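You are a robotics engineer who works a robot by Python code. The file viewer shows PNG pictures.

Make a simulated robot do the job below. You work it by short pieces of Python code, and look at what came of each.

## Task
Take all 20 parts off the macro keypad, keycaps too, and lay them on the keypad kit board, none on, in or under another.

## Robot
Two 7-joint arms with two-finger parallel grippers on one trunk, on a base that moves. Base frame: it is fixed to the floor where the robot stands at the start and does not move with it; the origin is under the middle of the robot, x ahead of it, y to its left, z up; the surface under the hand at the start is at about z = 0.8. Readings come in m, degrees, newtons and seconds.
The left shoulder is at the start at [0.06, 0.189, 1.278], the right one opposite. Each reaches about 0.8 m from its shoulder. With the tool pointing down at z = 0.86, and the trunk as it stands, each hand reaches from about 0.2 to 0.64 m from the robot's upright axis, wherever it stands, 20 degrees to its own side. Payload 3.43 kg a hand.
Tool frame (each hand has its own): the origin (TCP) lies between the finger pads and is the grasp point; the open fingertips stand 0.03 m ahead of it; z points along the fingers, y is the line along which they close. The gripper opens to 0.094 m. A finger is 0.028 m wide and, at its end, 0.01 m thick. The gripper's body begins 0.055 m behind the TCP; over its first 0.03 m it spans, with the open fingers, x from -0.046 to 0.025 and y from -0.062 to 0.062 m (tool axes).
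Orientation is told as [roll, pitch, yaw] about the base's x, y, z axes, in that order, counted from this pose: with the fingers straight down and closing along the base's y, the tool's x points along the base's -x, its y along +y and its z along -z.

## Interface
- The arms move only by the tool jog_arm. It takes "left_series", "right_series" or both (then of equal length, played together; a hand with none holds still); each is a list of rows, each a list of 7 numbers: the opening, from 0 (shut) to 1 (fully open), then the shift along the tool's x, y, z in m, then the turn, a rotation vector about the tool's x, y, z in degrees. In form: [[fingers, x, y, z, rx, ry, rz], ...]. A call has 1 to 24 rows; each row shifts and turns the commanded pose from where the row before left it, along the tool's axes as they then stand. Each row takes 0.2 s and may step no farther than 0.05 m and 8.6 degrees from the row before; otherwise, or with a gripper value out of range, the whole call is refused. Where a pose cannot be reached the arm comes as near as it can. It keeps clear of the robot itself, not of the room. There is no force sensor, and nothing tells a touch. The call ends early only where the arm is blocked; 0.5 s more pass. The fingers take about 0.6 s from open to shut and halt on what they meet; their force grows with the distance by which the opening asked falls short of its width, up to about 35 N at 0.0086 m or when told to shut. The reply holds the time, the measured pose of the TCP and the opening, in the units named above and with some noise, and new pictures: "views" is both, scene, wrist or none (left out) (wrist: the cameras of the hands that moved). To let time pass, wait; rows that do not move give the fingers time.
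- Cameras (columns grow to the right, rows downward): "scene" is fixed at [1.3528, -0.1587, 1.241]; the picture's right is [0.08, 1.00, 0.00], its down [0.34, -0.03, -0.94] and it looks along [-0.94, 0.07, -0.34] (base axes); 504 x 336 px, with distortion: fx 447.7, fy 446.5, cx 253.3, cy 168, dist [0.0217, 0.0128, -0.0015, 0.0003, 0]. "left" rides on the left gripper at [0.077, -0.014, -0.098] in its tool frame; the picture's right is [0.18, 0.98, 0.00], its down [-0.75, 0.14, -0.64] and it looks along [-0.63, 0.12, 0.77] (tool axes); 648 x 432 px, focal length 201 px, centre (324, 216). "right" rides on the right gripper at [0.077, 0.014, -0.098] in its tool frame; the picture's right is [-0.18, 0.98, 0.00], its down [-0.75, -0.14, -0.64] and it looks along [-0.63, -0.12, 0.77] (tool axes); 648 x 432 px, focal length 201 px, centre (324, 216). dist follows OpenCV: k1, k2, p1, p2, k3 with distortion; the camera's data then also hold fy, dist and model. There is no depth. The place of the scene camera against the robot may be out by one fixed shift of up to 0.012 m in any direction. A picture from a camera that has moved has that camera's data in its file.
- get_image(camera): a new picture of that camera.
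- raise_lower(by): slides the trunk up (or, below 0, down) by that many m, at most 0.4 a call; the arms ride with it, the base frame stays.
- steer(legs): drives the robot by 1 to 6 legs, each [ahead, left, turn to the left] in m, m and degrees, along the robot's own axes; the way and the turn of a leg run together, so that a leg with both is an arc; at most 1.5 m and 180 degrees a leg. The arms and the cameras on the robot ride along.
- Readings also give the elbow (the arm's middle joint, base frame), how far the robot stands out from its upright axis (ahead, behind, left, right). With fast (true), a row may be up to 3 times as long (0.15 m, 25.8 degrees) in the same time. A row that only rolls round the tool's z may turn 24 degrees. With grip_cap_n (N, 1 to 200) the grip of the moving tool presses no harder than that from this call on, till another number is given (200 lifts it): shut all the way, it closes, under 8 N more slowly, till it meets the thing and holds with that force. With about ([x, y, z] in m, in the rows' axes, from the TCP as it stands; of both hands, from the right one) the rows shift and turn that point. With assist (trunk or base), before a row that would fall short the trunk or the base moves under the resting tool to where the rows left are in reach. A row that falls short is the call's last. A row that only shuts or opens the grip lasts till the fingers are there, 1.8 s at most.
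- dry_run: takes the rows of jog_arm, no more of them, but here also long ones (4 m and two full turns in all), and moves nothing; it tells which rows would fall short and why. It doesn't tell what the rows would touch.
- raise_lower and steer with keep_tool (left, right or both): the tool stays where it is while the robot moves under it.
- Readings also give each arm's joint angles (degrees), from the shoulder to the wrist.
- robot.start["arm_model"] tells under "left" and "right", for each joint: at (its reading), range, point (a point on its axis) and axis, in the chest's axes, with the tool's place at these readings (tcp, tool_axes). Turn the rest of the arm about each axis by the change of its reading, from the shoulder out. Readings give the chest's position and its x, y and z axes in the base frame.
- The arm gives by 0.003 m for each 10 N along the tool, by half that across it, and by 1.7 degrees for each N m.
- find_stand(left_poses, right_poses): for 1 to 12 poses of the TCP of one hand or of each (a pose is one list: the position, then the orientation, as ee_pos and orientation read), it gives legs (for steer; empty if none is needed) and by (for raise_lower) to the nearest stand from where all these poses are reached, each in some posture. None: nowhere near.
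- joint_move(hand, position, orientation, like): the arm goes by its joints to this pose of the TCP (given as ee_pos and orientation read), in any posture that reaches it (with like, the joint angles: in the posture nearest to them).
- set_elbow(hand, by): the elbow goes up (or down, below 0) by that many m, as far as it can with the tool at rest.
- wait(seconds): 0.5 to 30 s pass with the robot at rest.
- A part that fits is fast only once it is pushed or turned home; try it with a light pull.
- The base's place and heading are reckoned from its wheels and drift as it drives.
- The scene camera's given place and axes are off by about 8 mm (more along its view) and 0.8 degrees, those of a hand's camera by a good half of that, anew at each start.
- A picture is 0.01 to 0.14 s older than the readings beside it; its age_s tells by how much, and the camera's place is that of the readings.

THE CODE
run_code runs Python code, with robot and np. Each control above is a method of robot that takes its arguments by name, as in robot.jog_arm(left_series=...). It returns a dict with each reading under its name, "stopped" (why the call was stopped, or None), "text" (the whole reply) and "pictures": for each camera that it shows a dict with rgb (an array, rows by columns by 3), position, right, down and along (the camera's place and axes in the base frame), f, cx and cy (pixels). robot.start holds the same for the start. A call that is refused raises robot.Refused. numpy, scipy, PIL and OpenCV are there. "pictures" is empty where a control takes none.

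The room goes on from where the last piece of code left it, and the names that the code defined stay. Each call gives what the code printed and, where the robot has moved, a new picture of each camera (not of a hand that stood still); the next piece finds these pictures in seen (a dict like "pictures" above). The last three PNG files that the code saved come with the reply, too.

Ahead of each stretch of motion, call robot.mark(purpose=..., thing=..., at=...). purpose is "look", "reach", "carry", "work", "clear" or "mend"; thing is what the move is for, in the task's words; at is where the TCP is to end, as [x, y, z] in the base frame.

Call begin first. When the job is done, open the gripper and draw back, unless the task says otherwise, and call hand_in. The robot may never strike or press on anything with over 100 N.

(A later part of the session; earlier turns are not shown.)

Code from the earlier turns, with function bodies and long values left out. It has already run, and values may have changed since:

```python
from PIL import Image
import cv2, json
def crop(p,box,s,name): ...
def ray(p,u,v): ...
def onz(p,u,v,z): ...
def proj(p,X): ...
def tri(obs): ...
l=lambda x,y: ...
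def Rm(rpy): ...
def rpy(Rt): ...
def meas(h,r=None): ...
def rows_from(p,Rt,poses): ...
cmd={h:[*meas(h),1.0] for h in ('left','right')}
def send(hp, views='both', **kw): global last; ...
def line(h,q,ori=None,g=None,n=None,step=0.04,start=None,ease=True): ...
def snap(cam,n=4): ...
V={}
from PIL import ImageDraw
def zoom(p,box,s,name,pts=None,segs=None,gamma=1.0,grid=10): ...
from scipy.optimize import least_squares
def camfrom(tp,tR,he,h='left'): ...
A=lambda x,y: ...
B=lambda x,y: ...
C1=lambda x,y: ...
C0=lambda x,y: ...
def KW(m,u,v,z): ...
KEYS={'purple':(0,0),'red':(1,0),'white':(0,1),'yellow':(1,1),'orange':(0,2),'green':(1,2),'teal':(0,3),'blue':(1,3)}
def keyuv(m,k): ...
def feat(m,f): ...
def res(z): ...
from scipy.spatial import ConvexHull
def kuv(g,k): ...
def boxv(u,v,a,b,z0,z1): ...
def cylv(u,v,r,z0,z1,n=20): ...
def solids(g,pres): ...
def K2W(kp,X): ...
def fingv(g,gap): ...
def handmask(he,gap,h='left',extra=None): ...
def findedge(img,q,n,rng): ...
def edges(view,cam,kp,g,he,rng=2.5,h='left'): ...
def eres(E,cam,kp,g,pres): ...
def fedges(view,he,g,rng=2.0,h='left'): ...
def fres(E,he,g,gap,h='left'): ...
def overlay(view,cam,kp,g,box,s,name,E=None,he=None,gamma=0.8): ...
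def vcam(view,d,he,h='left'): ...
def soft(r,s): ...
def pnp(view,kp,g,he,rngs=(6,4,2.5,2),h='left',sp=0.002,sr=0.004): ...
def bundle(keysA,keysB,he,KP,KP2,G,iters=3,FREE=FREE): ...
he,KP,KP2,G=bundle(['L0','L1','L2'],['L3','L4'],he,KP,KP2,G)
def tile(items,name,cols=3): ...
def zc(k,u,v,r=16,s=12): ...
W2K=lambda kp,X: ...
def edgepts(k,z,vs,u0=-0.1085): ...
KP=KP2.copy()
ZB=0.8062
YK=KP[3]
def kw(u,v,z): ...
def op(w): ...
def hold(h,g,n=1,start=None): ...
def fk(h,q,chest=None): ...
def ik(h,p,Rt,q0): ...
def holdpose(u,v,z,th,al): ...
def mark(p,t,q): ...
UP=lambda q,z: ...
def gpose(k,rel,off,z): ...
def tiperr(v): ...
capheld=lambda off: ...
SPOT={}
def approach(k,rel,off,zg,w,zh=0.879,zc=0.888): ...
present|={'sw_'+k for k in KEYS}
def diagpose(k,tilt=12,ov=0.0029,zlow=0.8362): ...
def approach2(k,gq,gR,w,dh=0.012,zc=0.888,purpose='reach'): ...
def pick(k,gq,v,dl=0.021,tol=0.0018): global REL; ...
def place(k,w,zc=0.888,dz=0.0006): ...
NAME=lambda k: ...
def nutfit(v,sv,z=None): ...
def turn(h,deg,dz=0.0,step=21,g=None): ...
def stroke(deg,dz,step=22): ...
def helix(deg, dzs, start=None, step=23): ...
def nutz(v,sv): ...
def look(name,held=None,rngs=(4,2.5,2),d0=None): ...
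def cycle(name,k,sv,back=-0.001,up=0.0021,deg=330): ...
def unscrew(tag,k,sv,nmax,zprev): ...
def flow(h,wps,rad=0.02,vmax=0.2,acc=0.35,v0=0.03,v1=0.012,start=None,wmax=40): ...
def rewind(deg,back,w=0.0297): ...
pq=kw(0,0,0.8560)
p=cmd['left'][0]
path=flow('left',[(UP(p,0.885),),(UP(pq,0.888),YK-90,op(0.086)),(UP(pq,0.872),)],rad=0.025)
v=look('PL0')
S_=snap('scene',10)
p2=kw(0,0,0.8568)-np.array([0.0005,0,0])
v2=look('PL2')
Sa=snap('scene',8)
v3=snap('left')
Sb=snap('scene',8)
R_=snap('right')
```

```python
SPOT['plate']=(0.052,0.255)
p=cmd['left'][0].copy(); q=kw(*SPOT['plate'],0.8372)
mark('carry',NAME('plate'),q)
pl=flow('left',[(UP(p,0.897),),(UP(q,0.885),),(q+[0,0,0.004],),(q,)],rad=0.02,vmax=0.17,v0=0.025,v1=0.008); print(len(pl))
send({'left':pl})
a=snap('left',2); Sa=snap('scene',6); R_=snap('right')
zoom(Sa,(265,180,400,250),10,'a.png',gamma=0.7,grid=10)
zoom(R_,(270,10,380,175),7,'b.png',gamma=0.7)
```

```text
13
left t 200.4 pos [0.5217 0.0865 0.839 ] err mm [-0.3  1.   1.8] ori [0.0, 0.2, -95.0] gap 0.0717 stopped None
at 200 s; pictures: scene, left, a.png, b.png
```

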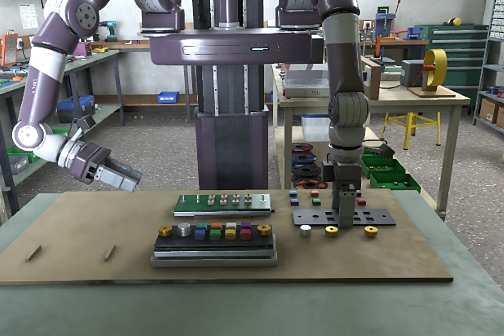

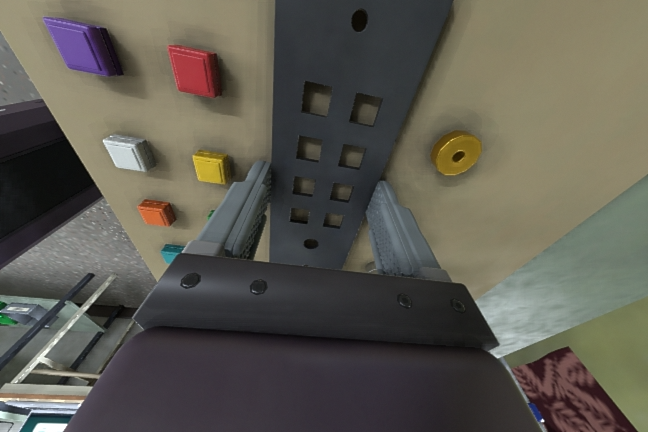

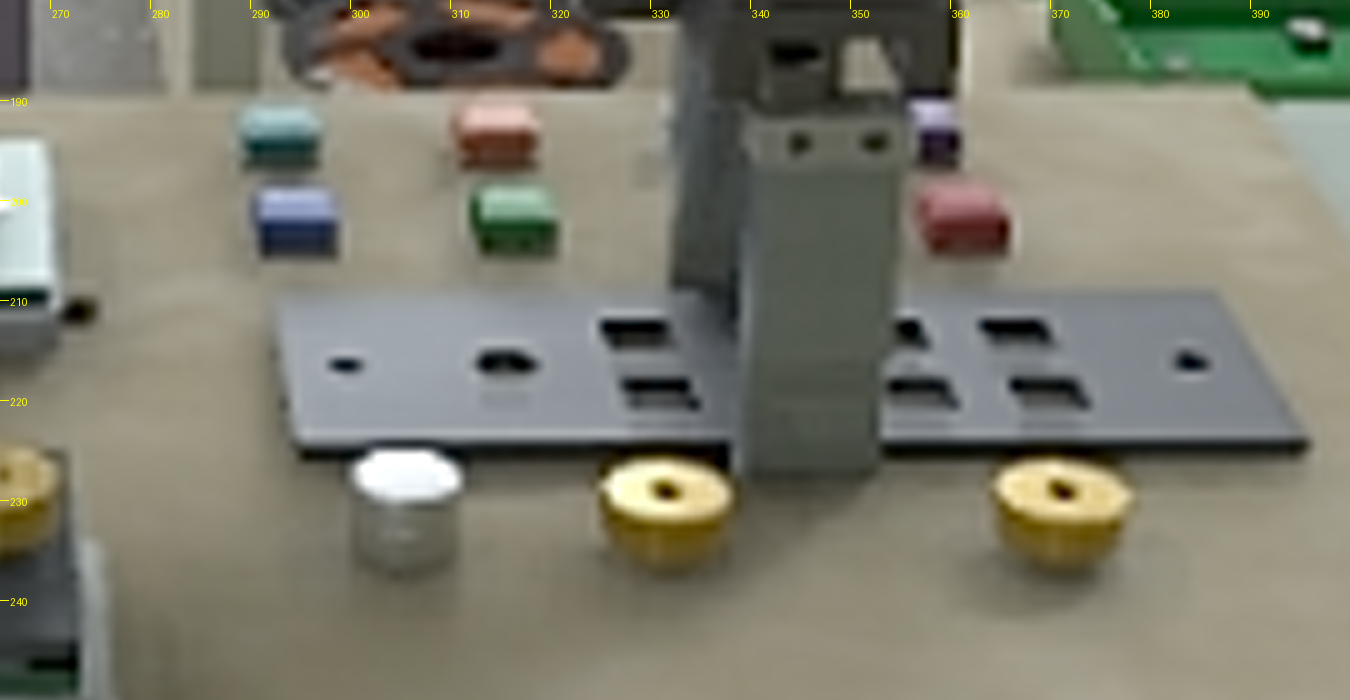

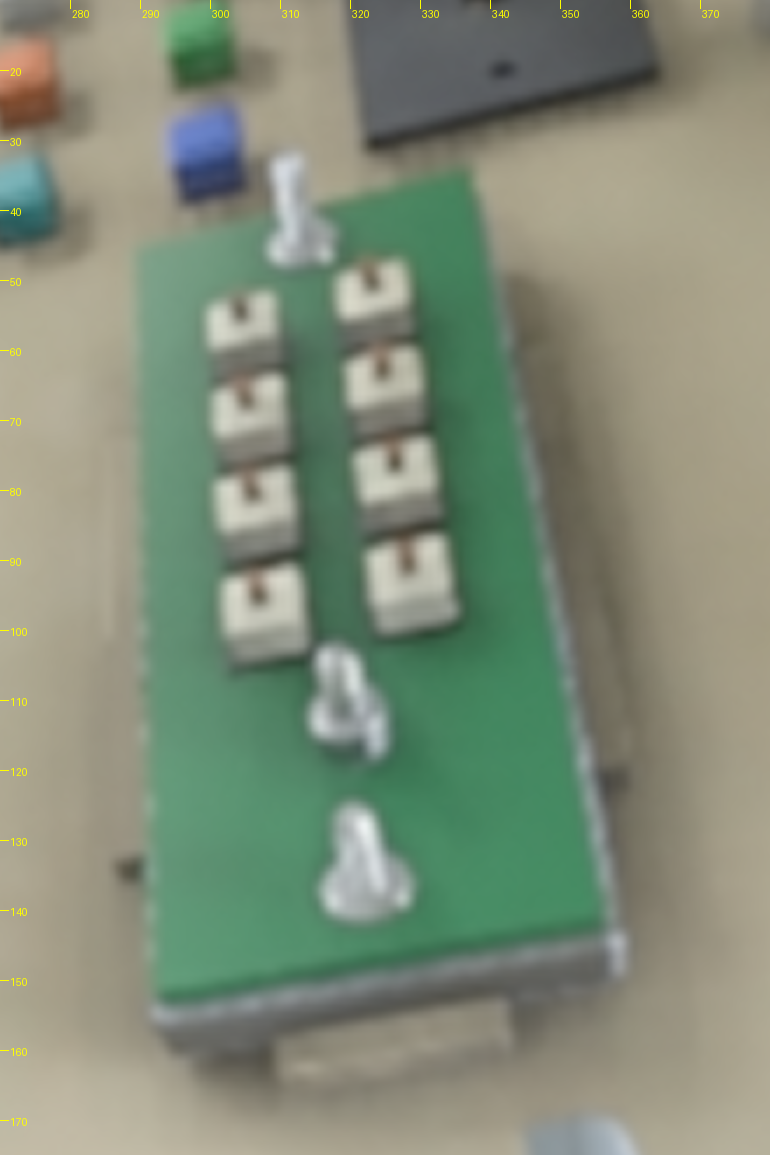

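```python
mark('clear',NAME('plate'),UP(q,0.875))
send({'left':hold('left',op(0.080))},views='none')
b=snap('left',2)
k='sw_blue'; gq,gR=gpose('blue',-90,0.0,0.8578); p=cmd['left'][0]
mark('reach',NAME(k),gq)
pl=flow('left',[(UP(p,0.872),),(UP(p*0.8+gq*0.2,0.888),None,op(0.06)),(UP(gq,0.888),gR,op(0.017)),(UP(gq,0.873),)],rad=0.02)
pr=flow('right',[(holdpose(0,-0.075,0.852,62,0)[0],),(holdpose(0,-0.066,0.836,62,0)[0],)],rad=0.015,vmax=0.08)
print(len(pl),len(pr)); n=max(len(pl),len(pr))
print(robot.dry_run(left_series=rows_from(*cmd['left'][:2],pl+[pl[-1]]*(n-len(pl))),right_series=rows_from(*cmd['right'][:2],pr+[pr[-1]]*(n-len(pr))))['text'])
send({'left':pl,'right':pr})
G['Wh0'],G['Lh0']=G['Wh'],G['Lh']; G['zpl']=-0.0065
def solids(g,pres):
    s={}
    for k in KEYS:
        if 'sw_'+k in pres: s['sw_'+k]=boxv(*kuv(g,k),g['sw'],g['sw'],g['zs'],g['zs'])[:4]
    s['plate']=boxv(0,0,g['Wh'],g['Lh'],g['zpl'],g['zpl'])[:4]
    return s
v=look('SW0')
overlay(v,vcam(v,v['d'],he),KP,G,(230,0,420,240),6,'b.png',v['E'],he,gamma=0.7)
R_=snap('right'); zoom(R_,(260,90,390,260),7,'a.png',gamma=0.7)
```

```text
left t 201.0 pos [0.5212 0.0861 0.839 ] err mm [-0.8  0.6  1.8] ori [-0.1, 0.1, -95.1] gap 0.0794 stopped None
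12 10
every row is in reach
left t 204.2 pos [ 0.4585 -0.1912  0.8721] err mm [ 0.  -0.8 -0.9] ori [-0.2, 0.3, -94.8] gap 0.0169 stopped None
right t 204.2 pos [ 0.4404 -0.2506  0.8613] err mm [ 0.8 -1.  -0.9] ori [-0.3, 62.2, -95.2] gap 0.0361 stopped None
SW0 true-cmd mm [-0.5 -1.9 -2.4] deg [0.11 0.08 0.42] n 165 med 0.65
at 204 s; pictures: scene, right, left, b.png, a.png
```

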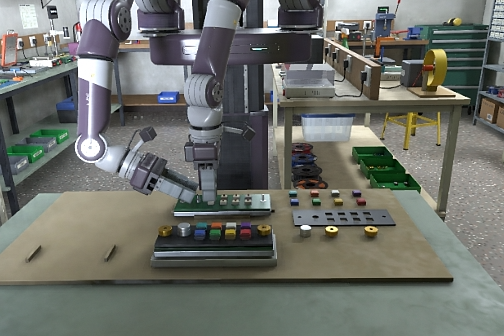

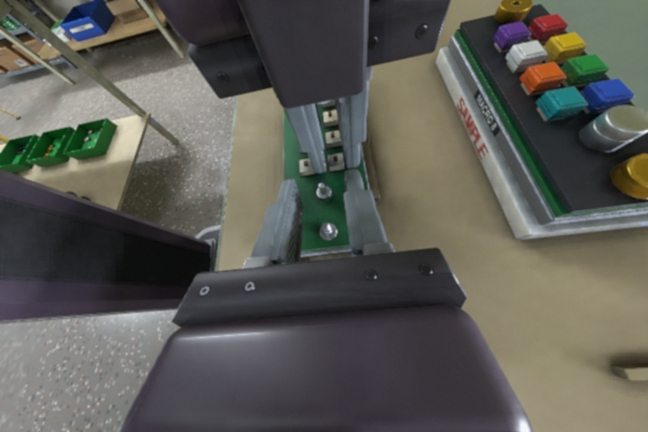

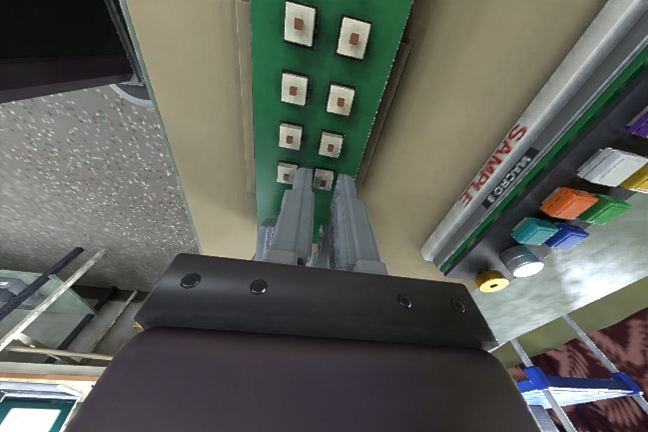

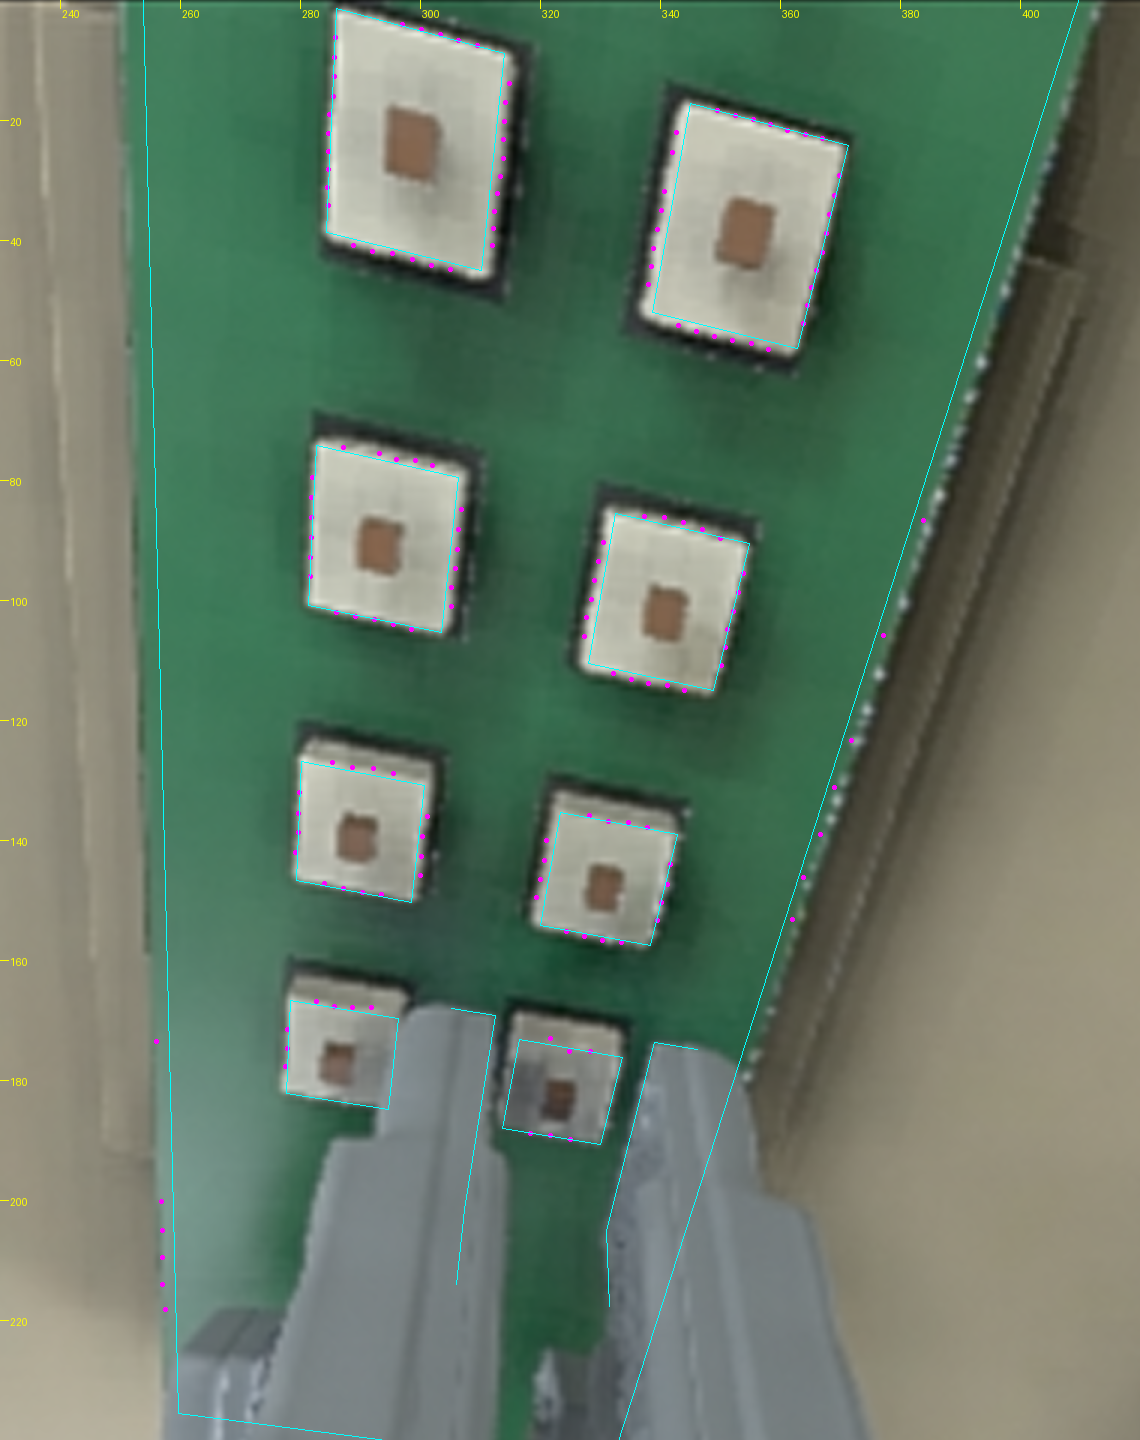

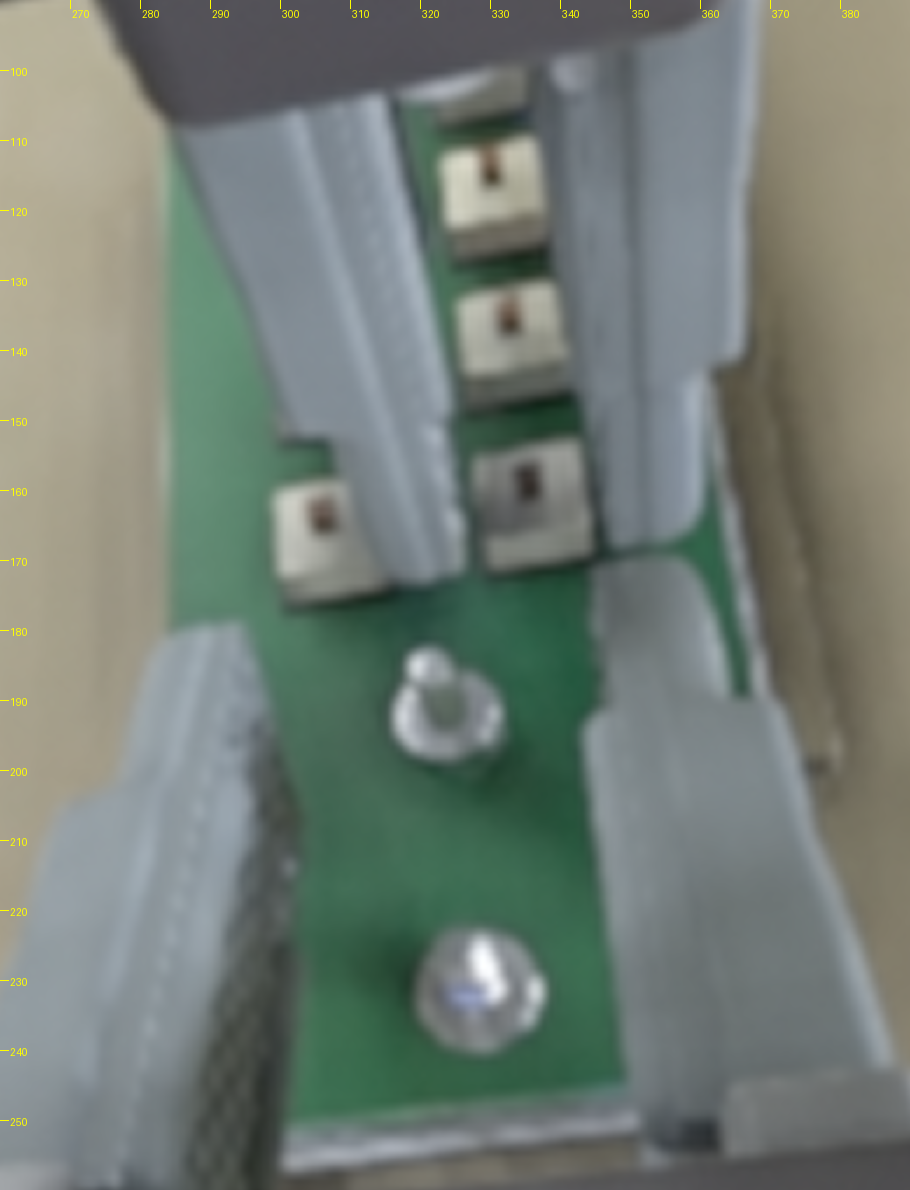

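```python
def stems(v,cam):
    img=np.asarray(v['rgb'],float); mask=handmask(he,v['gap'],'left',v.get('held')); out=[]
    br=(img[...,0]-img[...,1])/(img.sum(2)+30)
    for k in KEYS:
        if 'sw_'+k not in v['pres']: continue
        X=kw(*kuv(G,k),KP[2]+0.006); q=proj(cam,X)[0]
        if not(8<q[0]<640 and 8<q[1]<245): continue
        s=200.9/np.dot(X-cam['position'],cam['along']); r_=0.0055*s
        for it in range(3):
            yy,xx=np.mgrid[int(q[1]-r_-1):int(q[1]+r_+2),int(q[0]-r_-1):int(q[0]+r_+2)]; yy=np.clip(yy,0,431); xx=np.clip(xx,0,647)
            m=np.hypot(xx+0.5-q[0],yy+0.5-q[1])<r_; b=br[yy,xx]*m
            if b.max()<0.04: q=None; break
            w=np.clip(b/b.max()-0.3,0,0.4); q=np.array([(w*(xx+0.5)).sum(),(w*(yy+0.5)).sum()])/w.sum()
        if q is not None and not mask[int(q[1]),int(q[0])]: out.append((k,X,q))
    return out
def stemfit(v):
    d=np.r_[v['meas'][0]-v['tcp'][0],0,0,0]*0.5
    for it in range(2):
        O=stems(v,vcam(v,d,he))
        f=lambda d:np.r_[((proj(vcam(v,d,he),np.array([o[1] for o in O]))-np.array([o[2] for o in O]))/0.25).ravel(),d[:3]/0.0012,d[3:]/0.003]
        s=least_squares(f,d,x_scale=1e-3,loss='soft_l1'); d=s.x
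    print('stems',len(O),'d',np.round(d[:3]*1e3,1),np.round(np.degrees(d[3:]),2),'res px',np.abs(s.fun[:-6]*0.25).max().round(2))
    return d
for kk in ('PL0','PL1','N4','N8','M6','M0','SW0'): print(kk,np.round((V[kk]['meas'][0]-V[kk]['tcp'][0])*1e3,1),end=' '); d=stemfit(V[kk])
v=V['SW0']; v['d']=d; cam=vcam(v,d,he)
segs=[]
for kk in KEYS:
    for hw_,z0,z1 in ((0.0065,-0.0045,0.004),(0.0078,-0.0065,-0.0045)):
        q=proj(cam,K2W(KP,boxv(*kuv(G,kk),hw_,hw_,z0,z1))); hv=ConvexHull(q).vertices; segs.append(list(q[np.r_[hv,hv[0]]]))
q=proj(cam,K2W(KP,boxv(0,0,0.038,0.1,-0.0065,-0.0065)[:4])); segs.append(list(q[[0,1,2,3,0]]))
zoom(v,(230,0,420,240),6,'b.png',segs=segs,gamma=0.7,grid=20)
```

```text
PL0 [1.3 1.5 0. ] stems 8 d [ 0.3 -0.6  0.1] [-0.   -0.03 -0.02] res px 0.38
PL1 [ 0.9  1.7 -0.3] stems 8 d [ 0.2 -0.2 -0.4] [ 0.   -0.04 -0.04] res px 0.35
N4 [ 0.4  1.4 -0.4] stems 7 d [ 1.6  0.5 -1.1] [-0.08  0.01 -0.27] res px 0.61
N8 [ 0.9  0.5 -1.7] stems 8 d [ 1.2  0.1 -0.1] [-0.48  0.02 -0.37] res px 0.51
M6 [ 1.1  1.9 -0.1] stems 8 d [-0.2  0.1 -0.3] [-0.04 -0.02 -0.02] res px 0.49
M0 [ 1.1 -0.5  1.3] stems 8 d [ 0.3 -0.8  1.7] [-0.07  0.08 -0.18] res px 0.74
SW0 [ 0.  -0.8 -0.9] stems 7 d [-0.3 -1.6 -1.3] [-0.05  0.02  0.51] res px 0.9
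at 204 s; pictures: b.png
```

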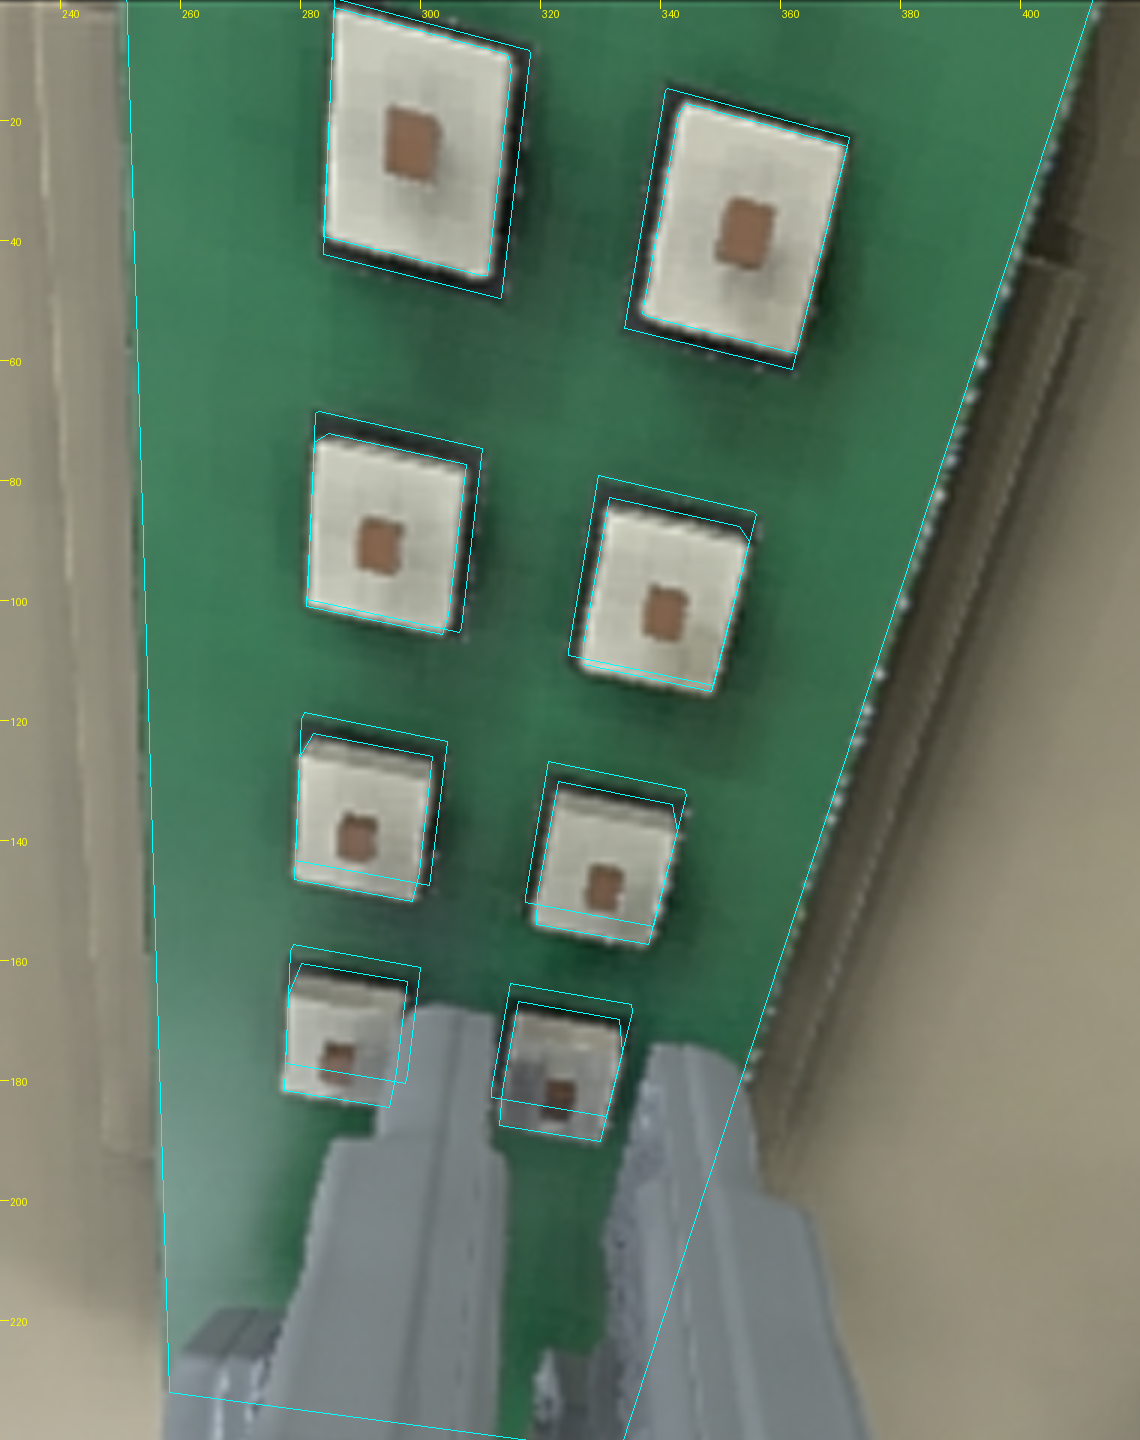

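```python
def look2(name,held=None):
    v=snap('left',3); v['meas']=v['tcp']; v['tcp']=(cmd['left'][0].copy(),cmd['left'][1].copy()); v['pres']=set(present); v['held']=held; V[name]=v
    print(name,end=' '); v['d']=stemfit(v); return v
k='sw_blue'; gq,gR=gpose('blue',-90,0.0,0.8605)
g2=gq+[0.0003,0.001,0.0009]
mark('reach',NAME(k),gq)
pl=flow('left',[(g2+[0,0,0.008],),(g2,)],rad=0.003,vmax=0.03)
pr=line('right',holdpose(0,-0.066,0.8235,62,0)[0],n=len(pl))
send({'left':pl,'right':pr},views='none')
v1=look2(k+'1'); e=cmd['left'][0]+tiperr(v1)-gq; print('tip error mm',np.round(e*1e3,1))
if np.abs(e).max()>0.002: raise RuntimeError('off target')
mark('work',NAME(k),g2+[0,0,0.025])
send({'left':hold('left',0.0)},views='none')
v2=look2(k+'2'); Sa=snap('scene',6)
send({'left':line('left',g2+[0,0,0.005],n=4,ease=False)})
v3=look2(k+'3')
R_=snap('right',2); S_=snap('scene',6)
tile([zoom(x,(285,130,365,220),6,None,gamma=0.7) for x in (v1,v2,v3)]+[zoom(R_,(285,125,365,215),6,None,gamma=0.7)]+[zoom(x,(180,160,276,226),5,None,gamma=0.7) for x in (Sa,S_)],'a.png',3)
```

```text
left t 205.2 pos [ 0.458  -0.1899  0.8613] err mm [-0.8 -0.5 -0.1] ori [-0.2, 0.3, -94.8] gap 0.0169 stopped None
right t 205.2 pos [ 0.4403 -0.2501  0.8532] err mm [ 0.7 -0.5  3.5] ori [0.1, 62.9, -95.2] gap 0.0361 stopped None
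sw_blue1 stems 7 d [-1.2 -1.  -0.2] [-0.01  0.04  0.53] res px 0.87
tip error mm [-0.9 -0.   0.7]
left t 205.8 pos [ 0.4585 -0.1902  0.8613] err mm [-0.3 -0.8 -0.1] ori [-0.1, 0.4, -94.7] gap 0.0119 stopped None
sw_blue2 stems 7 d [-0.6 -1.3 -0.6] [0.06 0.05 0.65] res px 0.59
left t 206.9 pos [ 0.4594 -0.1896  0.8639] err mm [ 0.6 -0.2 -2.5] ori [-0.3, 0.2, -94.9] gap 0.0119 stopped None
sw_blue3 stems 7 d [-0.1 -0.8 -1.9] [0.07 0.06 0.52] res px 2.59
at 207 s; pictures: scene, right, left, a.png
```

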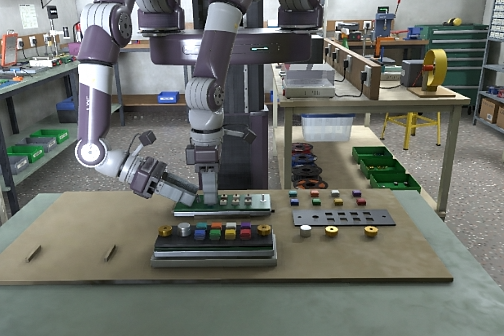

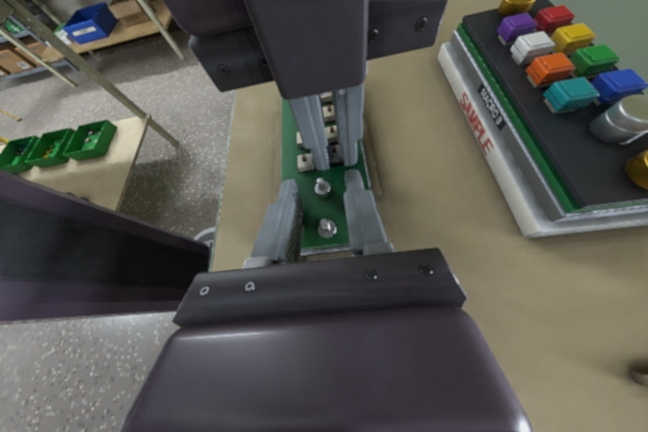

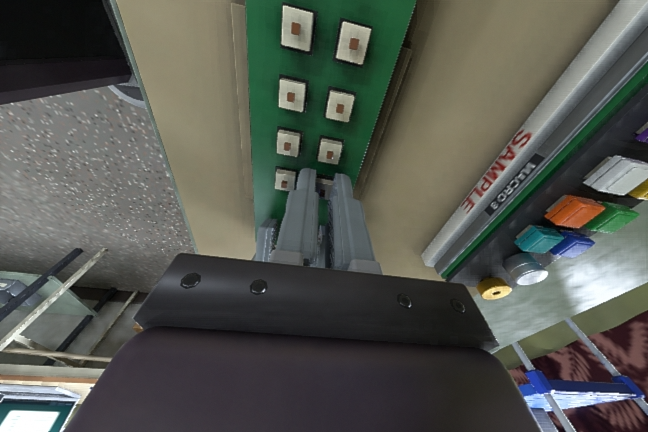

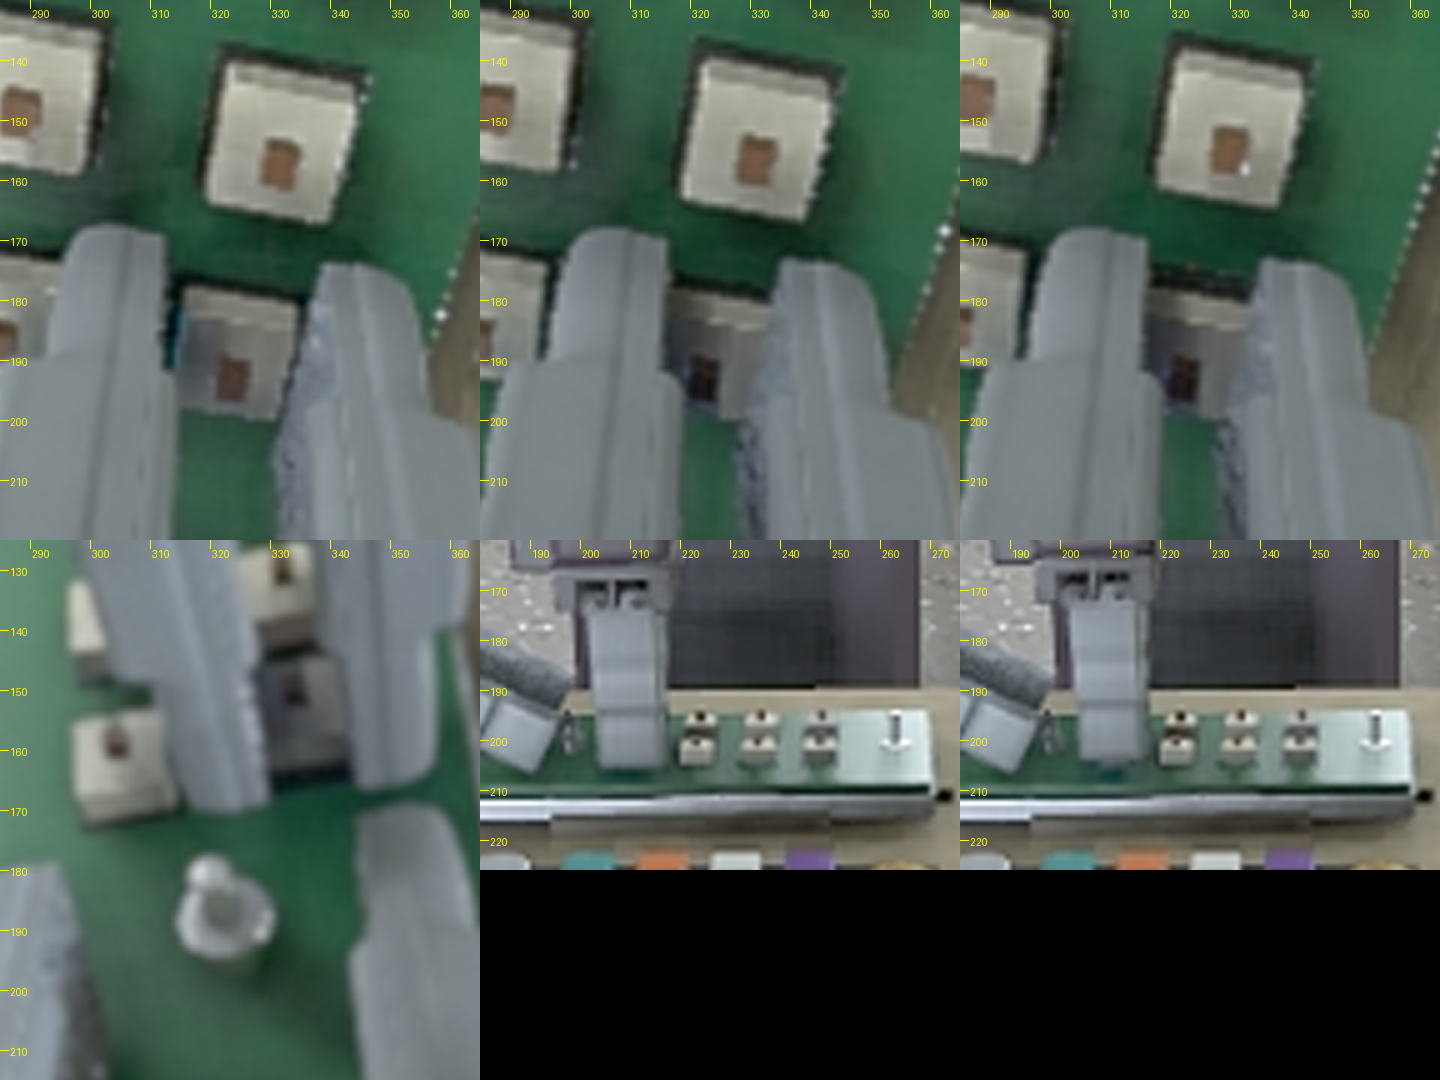

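```python
REL=gq+e-kw(*kuv(G,'blue'),KP[2])      # TCP relative to the switch's place at the old plate level
send({'left':flow('left',[(g2+[0,0,0.027],)],vmax=0.035,v0=0.015,v1=0.02)})
present.discard(k)
v4=look2(k+'4')
R_=snap('right',3); S_=snap('scene',6)
tile([zoom(v4,(290,140,360,210),10,None,gamma=0.6),zoom(R_,(295,110,365,180),10,None,gamma=0.6),zoom(S_,(190,175,235,220),15,None,gamma=0.7)],'a.png',2)
```

```text
left t 208.2 pos [ 0.4586 -0.1888  0.8891] err mm [-0.2  0.6  0.7] ori [-0.3, 0.2, -94.9] gap 0.0119 stopped None
sw_blue4 stems 7 d [-0.2 -0.5 -0.8] [0.01 0.03 0.46] res px 0.56
at 208 s; pictures: scene, left, a.png
```

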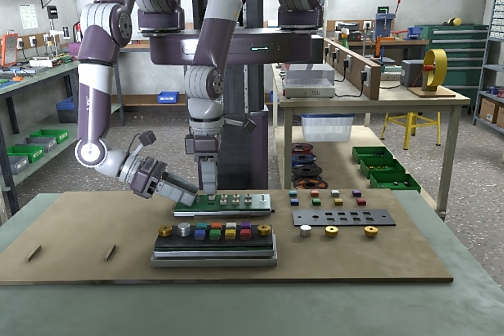

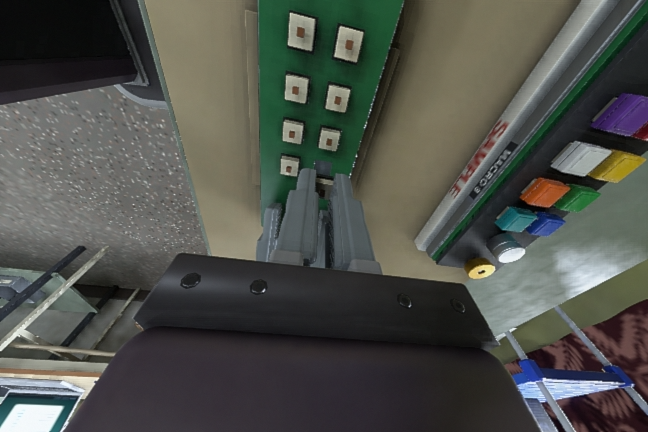

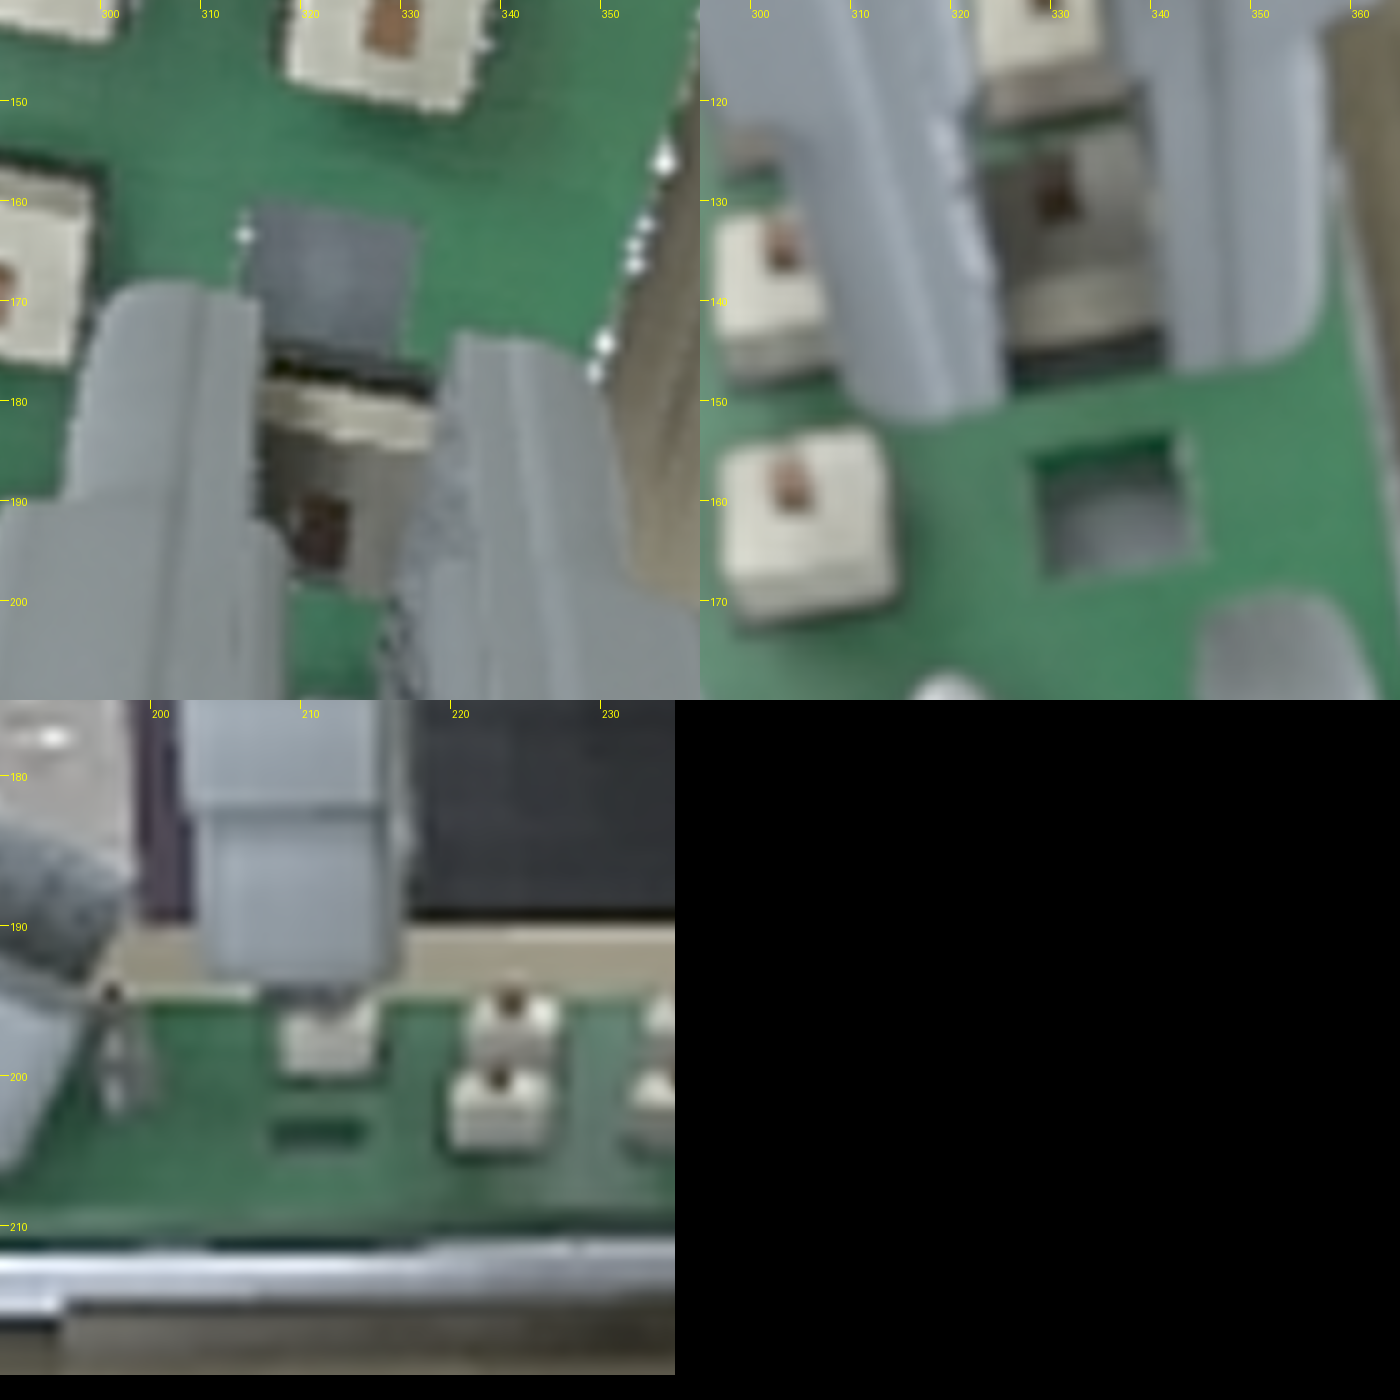

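```python
v=V['PL0']; cam=vcam(v,stemfit(v),he)
for nm,q_,z in [('plinth foot',(441,252),0.8065),('plinth foot',(596,43),0.8065),('plinth top',(603,41),0.820),('cradle back',(409,102),0.813),('cradle front',(262,70),0.813)]:
    print(nm,W2K(KP,onz(cam,*q_,z))[0])
# bird's-eye view of the board from that picture
us=np.arange(-0.12,0.2,0.0005); vs=np.arange(-0.13,0.14,0.0005); UU,VV=np.meshgrid(us,vs)
q_=proj(cam,K2W(KP,np.c_[UU.ravel(),VV.ravel(),np.full(UU.size,0.8065-KP[2])])).reshape(*UU.shape,2).astype(np.float32)
im=Image.fromarray(cv2.remap(v['rgb'].astype(np.float32),q_[...,0]-0.5,q_[...,1]-0.5,cv2.INTER_LINEAR).clip(0,255).astype(np.uint8)[::-1]).resize((1280,1080)); d_=ImageDraw.Draw(im)
for u in np.arange(-0.1,0.2,0.02): x=(u+0.12)*4000; d_.line([(x,0),(x,20)],fill='yellow'); d_.text((x+2,22),'%.2f'%u,fill='yellow')
im.save('a.png')
```

```text
stems 8 d [ 0.3 -0.6  0.1] [-0.   -0.03 -0.02] res px 0.38
plinth foot [ 0.1625 -0.0869 -0.0245]
plinth foot [ 0.1474  0.1072 -0.0245]
plinth top [ 0.1368  0.106  -0.011 ]
cradle back [ 0.0488  0.0588 -0.018 ]
cradle front [-0.0483  0.0589 -0.018 ]
at 208 s; pictures: a.png
```

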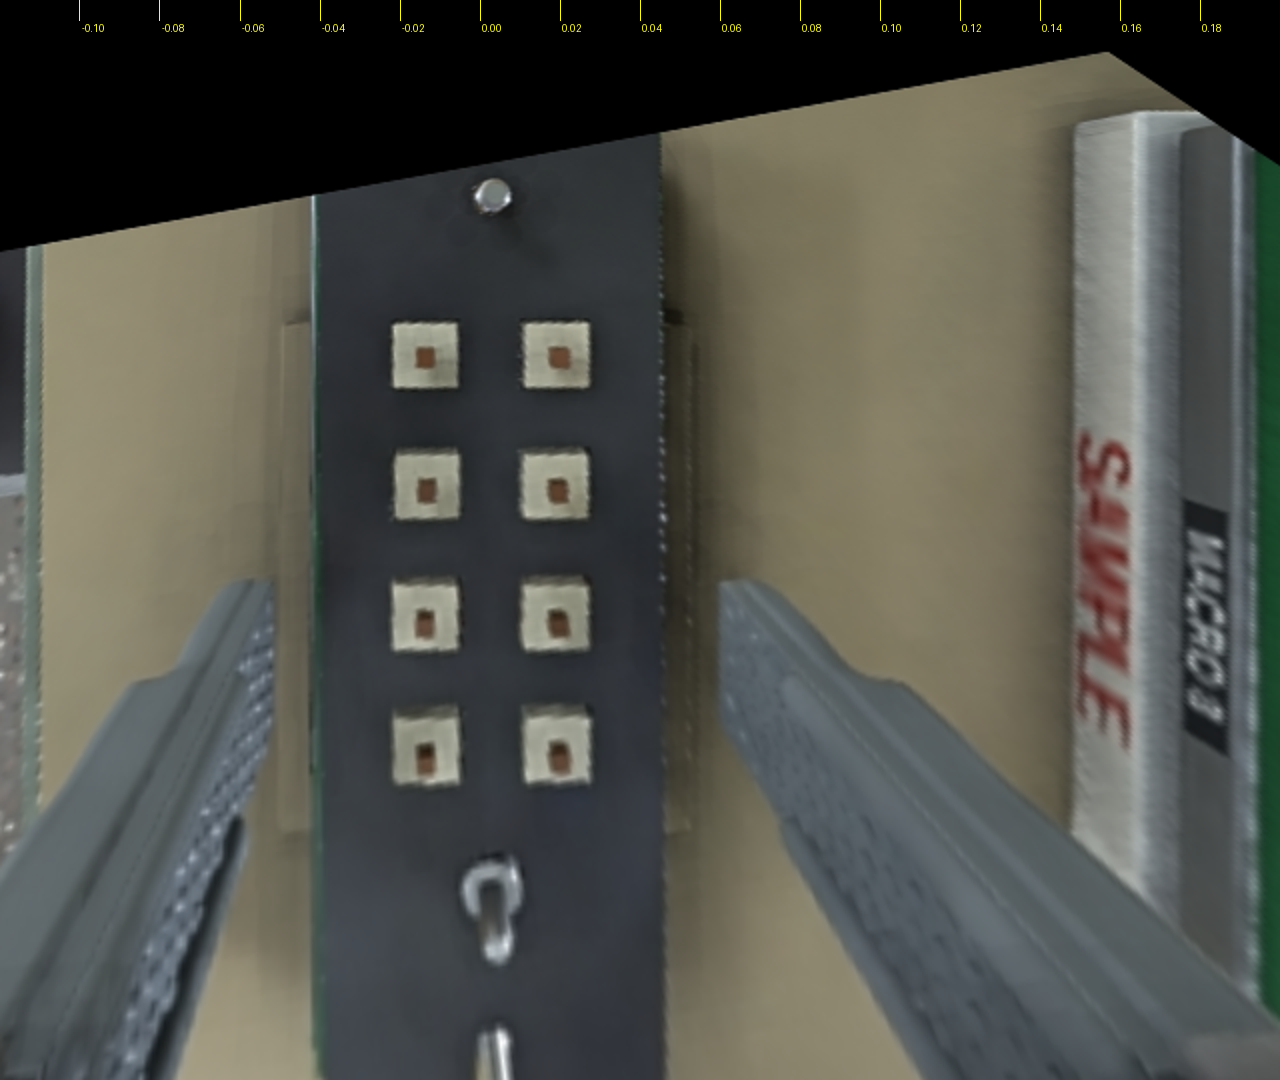

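```python
for kk,(i,j) in KEYS.items(): SPOT['sw_'+kk]=(0.09 if i else -0.076,0.105-0.035*j)
SWDZ=0.008+0.001
def placesw(k,rel=True):
    q=kw(*SPOT[k],ZB+SWDZ)+REL
    mark('carry',NAME(k),q)
    path=flow('left',[(UP(q,0.886),),(q,)],rad=0.02,v1=0.01)
    t=robot.dry_run(left_series=rows_from(*cmd['left'][:2],path))['text']
    if 'every row' not in t: raise RuntimeError(t)
    send({'left':path},views='none')
    a=snap('left',2)
    if rel:
        mark('clear',NAME(k),UP(q,0.87))
        send({'left':hold('left',op(0.021))},views='none')
        b=snap('left',2)
        tile([zoom(x,(295,155,355,215),7,None,gamma=0.7) for x in (a,b)],'c.png',2)
    return a
print(REL)
a=placesw(k,rel=False)
R_=snap('right',3); S_=snap('scene',6)
c=camfrom(*meas('right'),np.zeros(6),'right'); x,y=proj(c,kw(*SPOT[k],0.815))[0].astype(int)
tile([zoom(a,(290,140,360,210),10,None,gamma=0.6),zoom(R_,(x-35,y-35,x+35,y+35),10,None,gamma=0.6)],'a.png',2)
```

```text
[-0.0009 -0.      0.0302]
left t 210.0 pos [ 0.537  -0.172   0.8476] err mm [ 1.  -0.1  2.2] ori [-0.4, 0.2, -94.9] gap 0.0119 stopped None
at 210 s; pictures: scene, left, a.png
```

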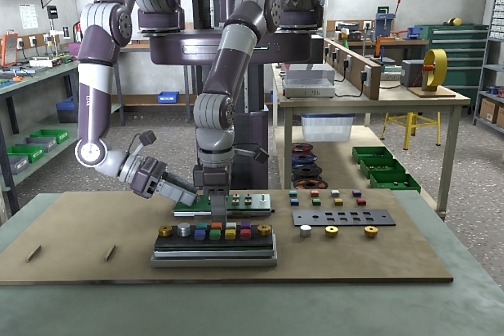

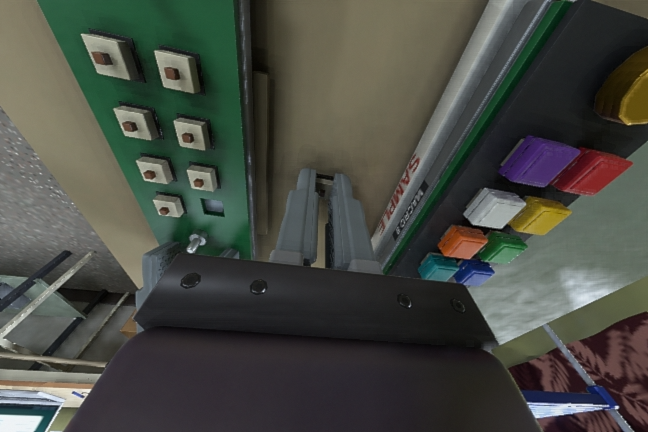

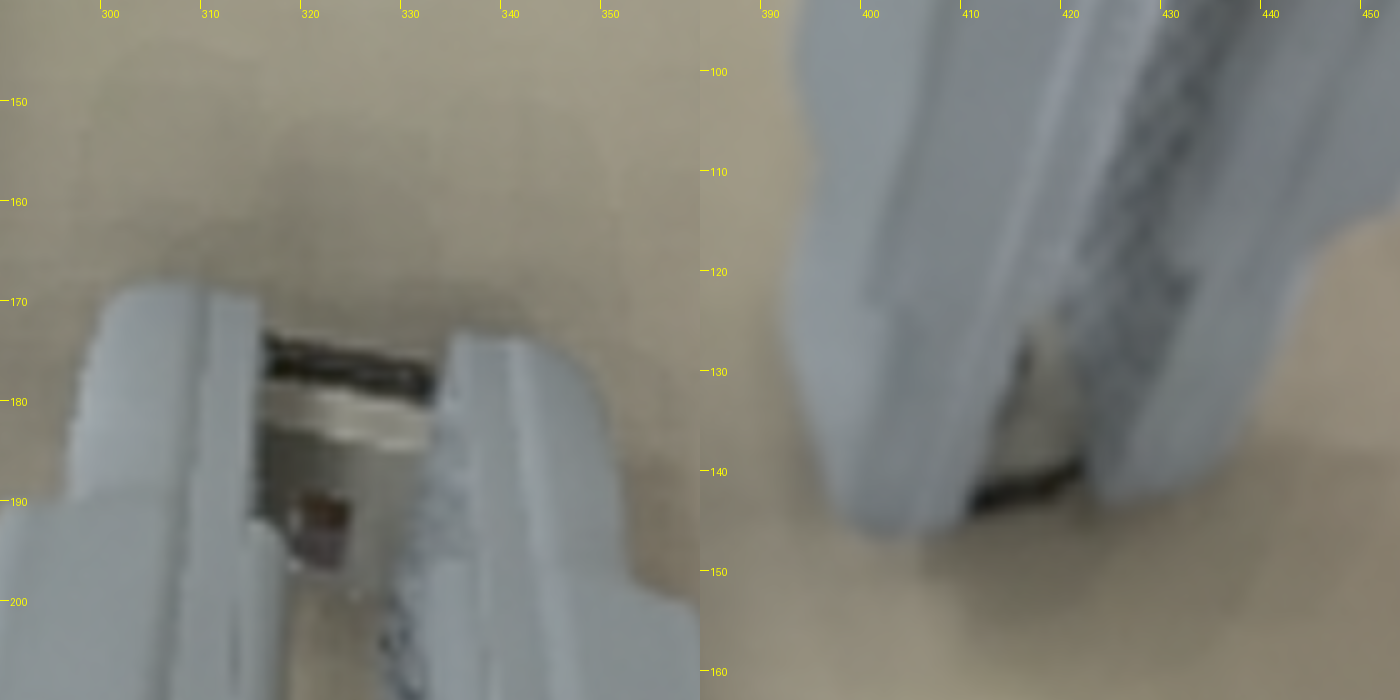

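```python
v=look2('PS0')
mark('clear',NAME(k),UP(cmd['left'][0],0.87))
send({'left':hold('left',op(0.021))},views='none')
b=look2('PS1')
tile([zoom(x,(295,155,355,215),9,None,gamma=0.7) for x in (a,b)],'c.png',2)
def approachsw(k,w=0.0185):
    gq,gR=gpose(k[3:],-90,0.0,0.8605); p=cmd['left'][0]
    mark('reach',NAME(k),gq)
    send({'left':flow('left',[(UP(p,0.884),),(UP(gq,0.886),gR,op(w)),(UP(gq,0.874),)],rad=0.015)},views='none')
    return gq
k='sw_teal'; gq=approachsw(k); v=look2(k+'0')
zoom(v,(260,100,460,230),6,'b.png',gamma=0.7,grid=20)
```

```text
PS0 stems 7 d [-1.1 -1.   0.8] [-0.43  0.13  0.57] res px 1.08
left t 210.6 pos [ 0.5358 -0.1711  0.8454] err mm [-0.2  0.8  0. ] ori [-0.5, 0.3, -94.7] gap 0.0201 stopped None
PS1 stems 7 d [-0.9 -0.6 -0.9] [-0.28  0.03  0.52] res px 0.65
left t 212.6 pos [ 0.4325 -0.1884  0.8728] err mm [ 0.9 -0.4 -1.2] ori [0.1, 0.2, -94.7] gap 0.0186 stopped None
sw_teal0 stems 7 d [-0.3 -1.  -0.6] [-0.01  0.    0.59] res px 0.54
at 213 s; pictures: scene, left, c.png, b.png
```

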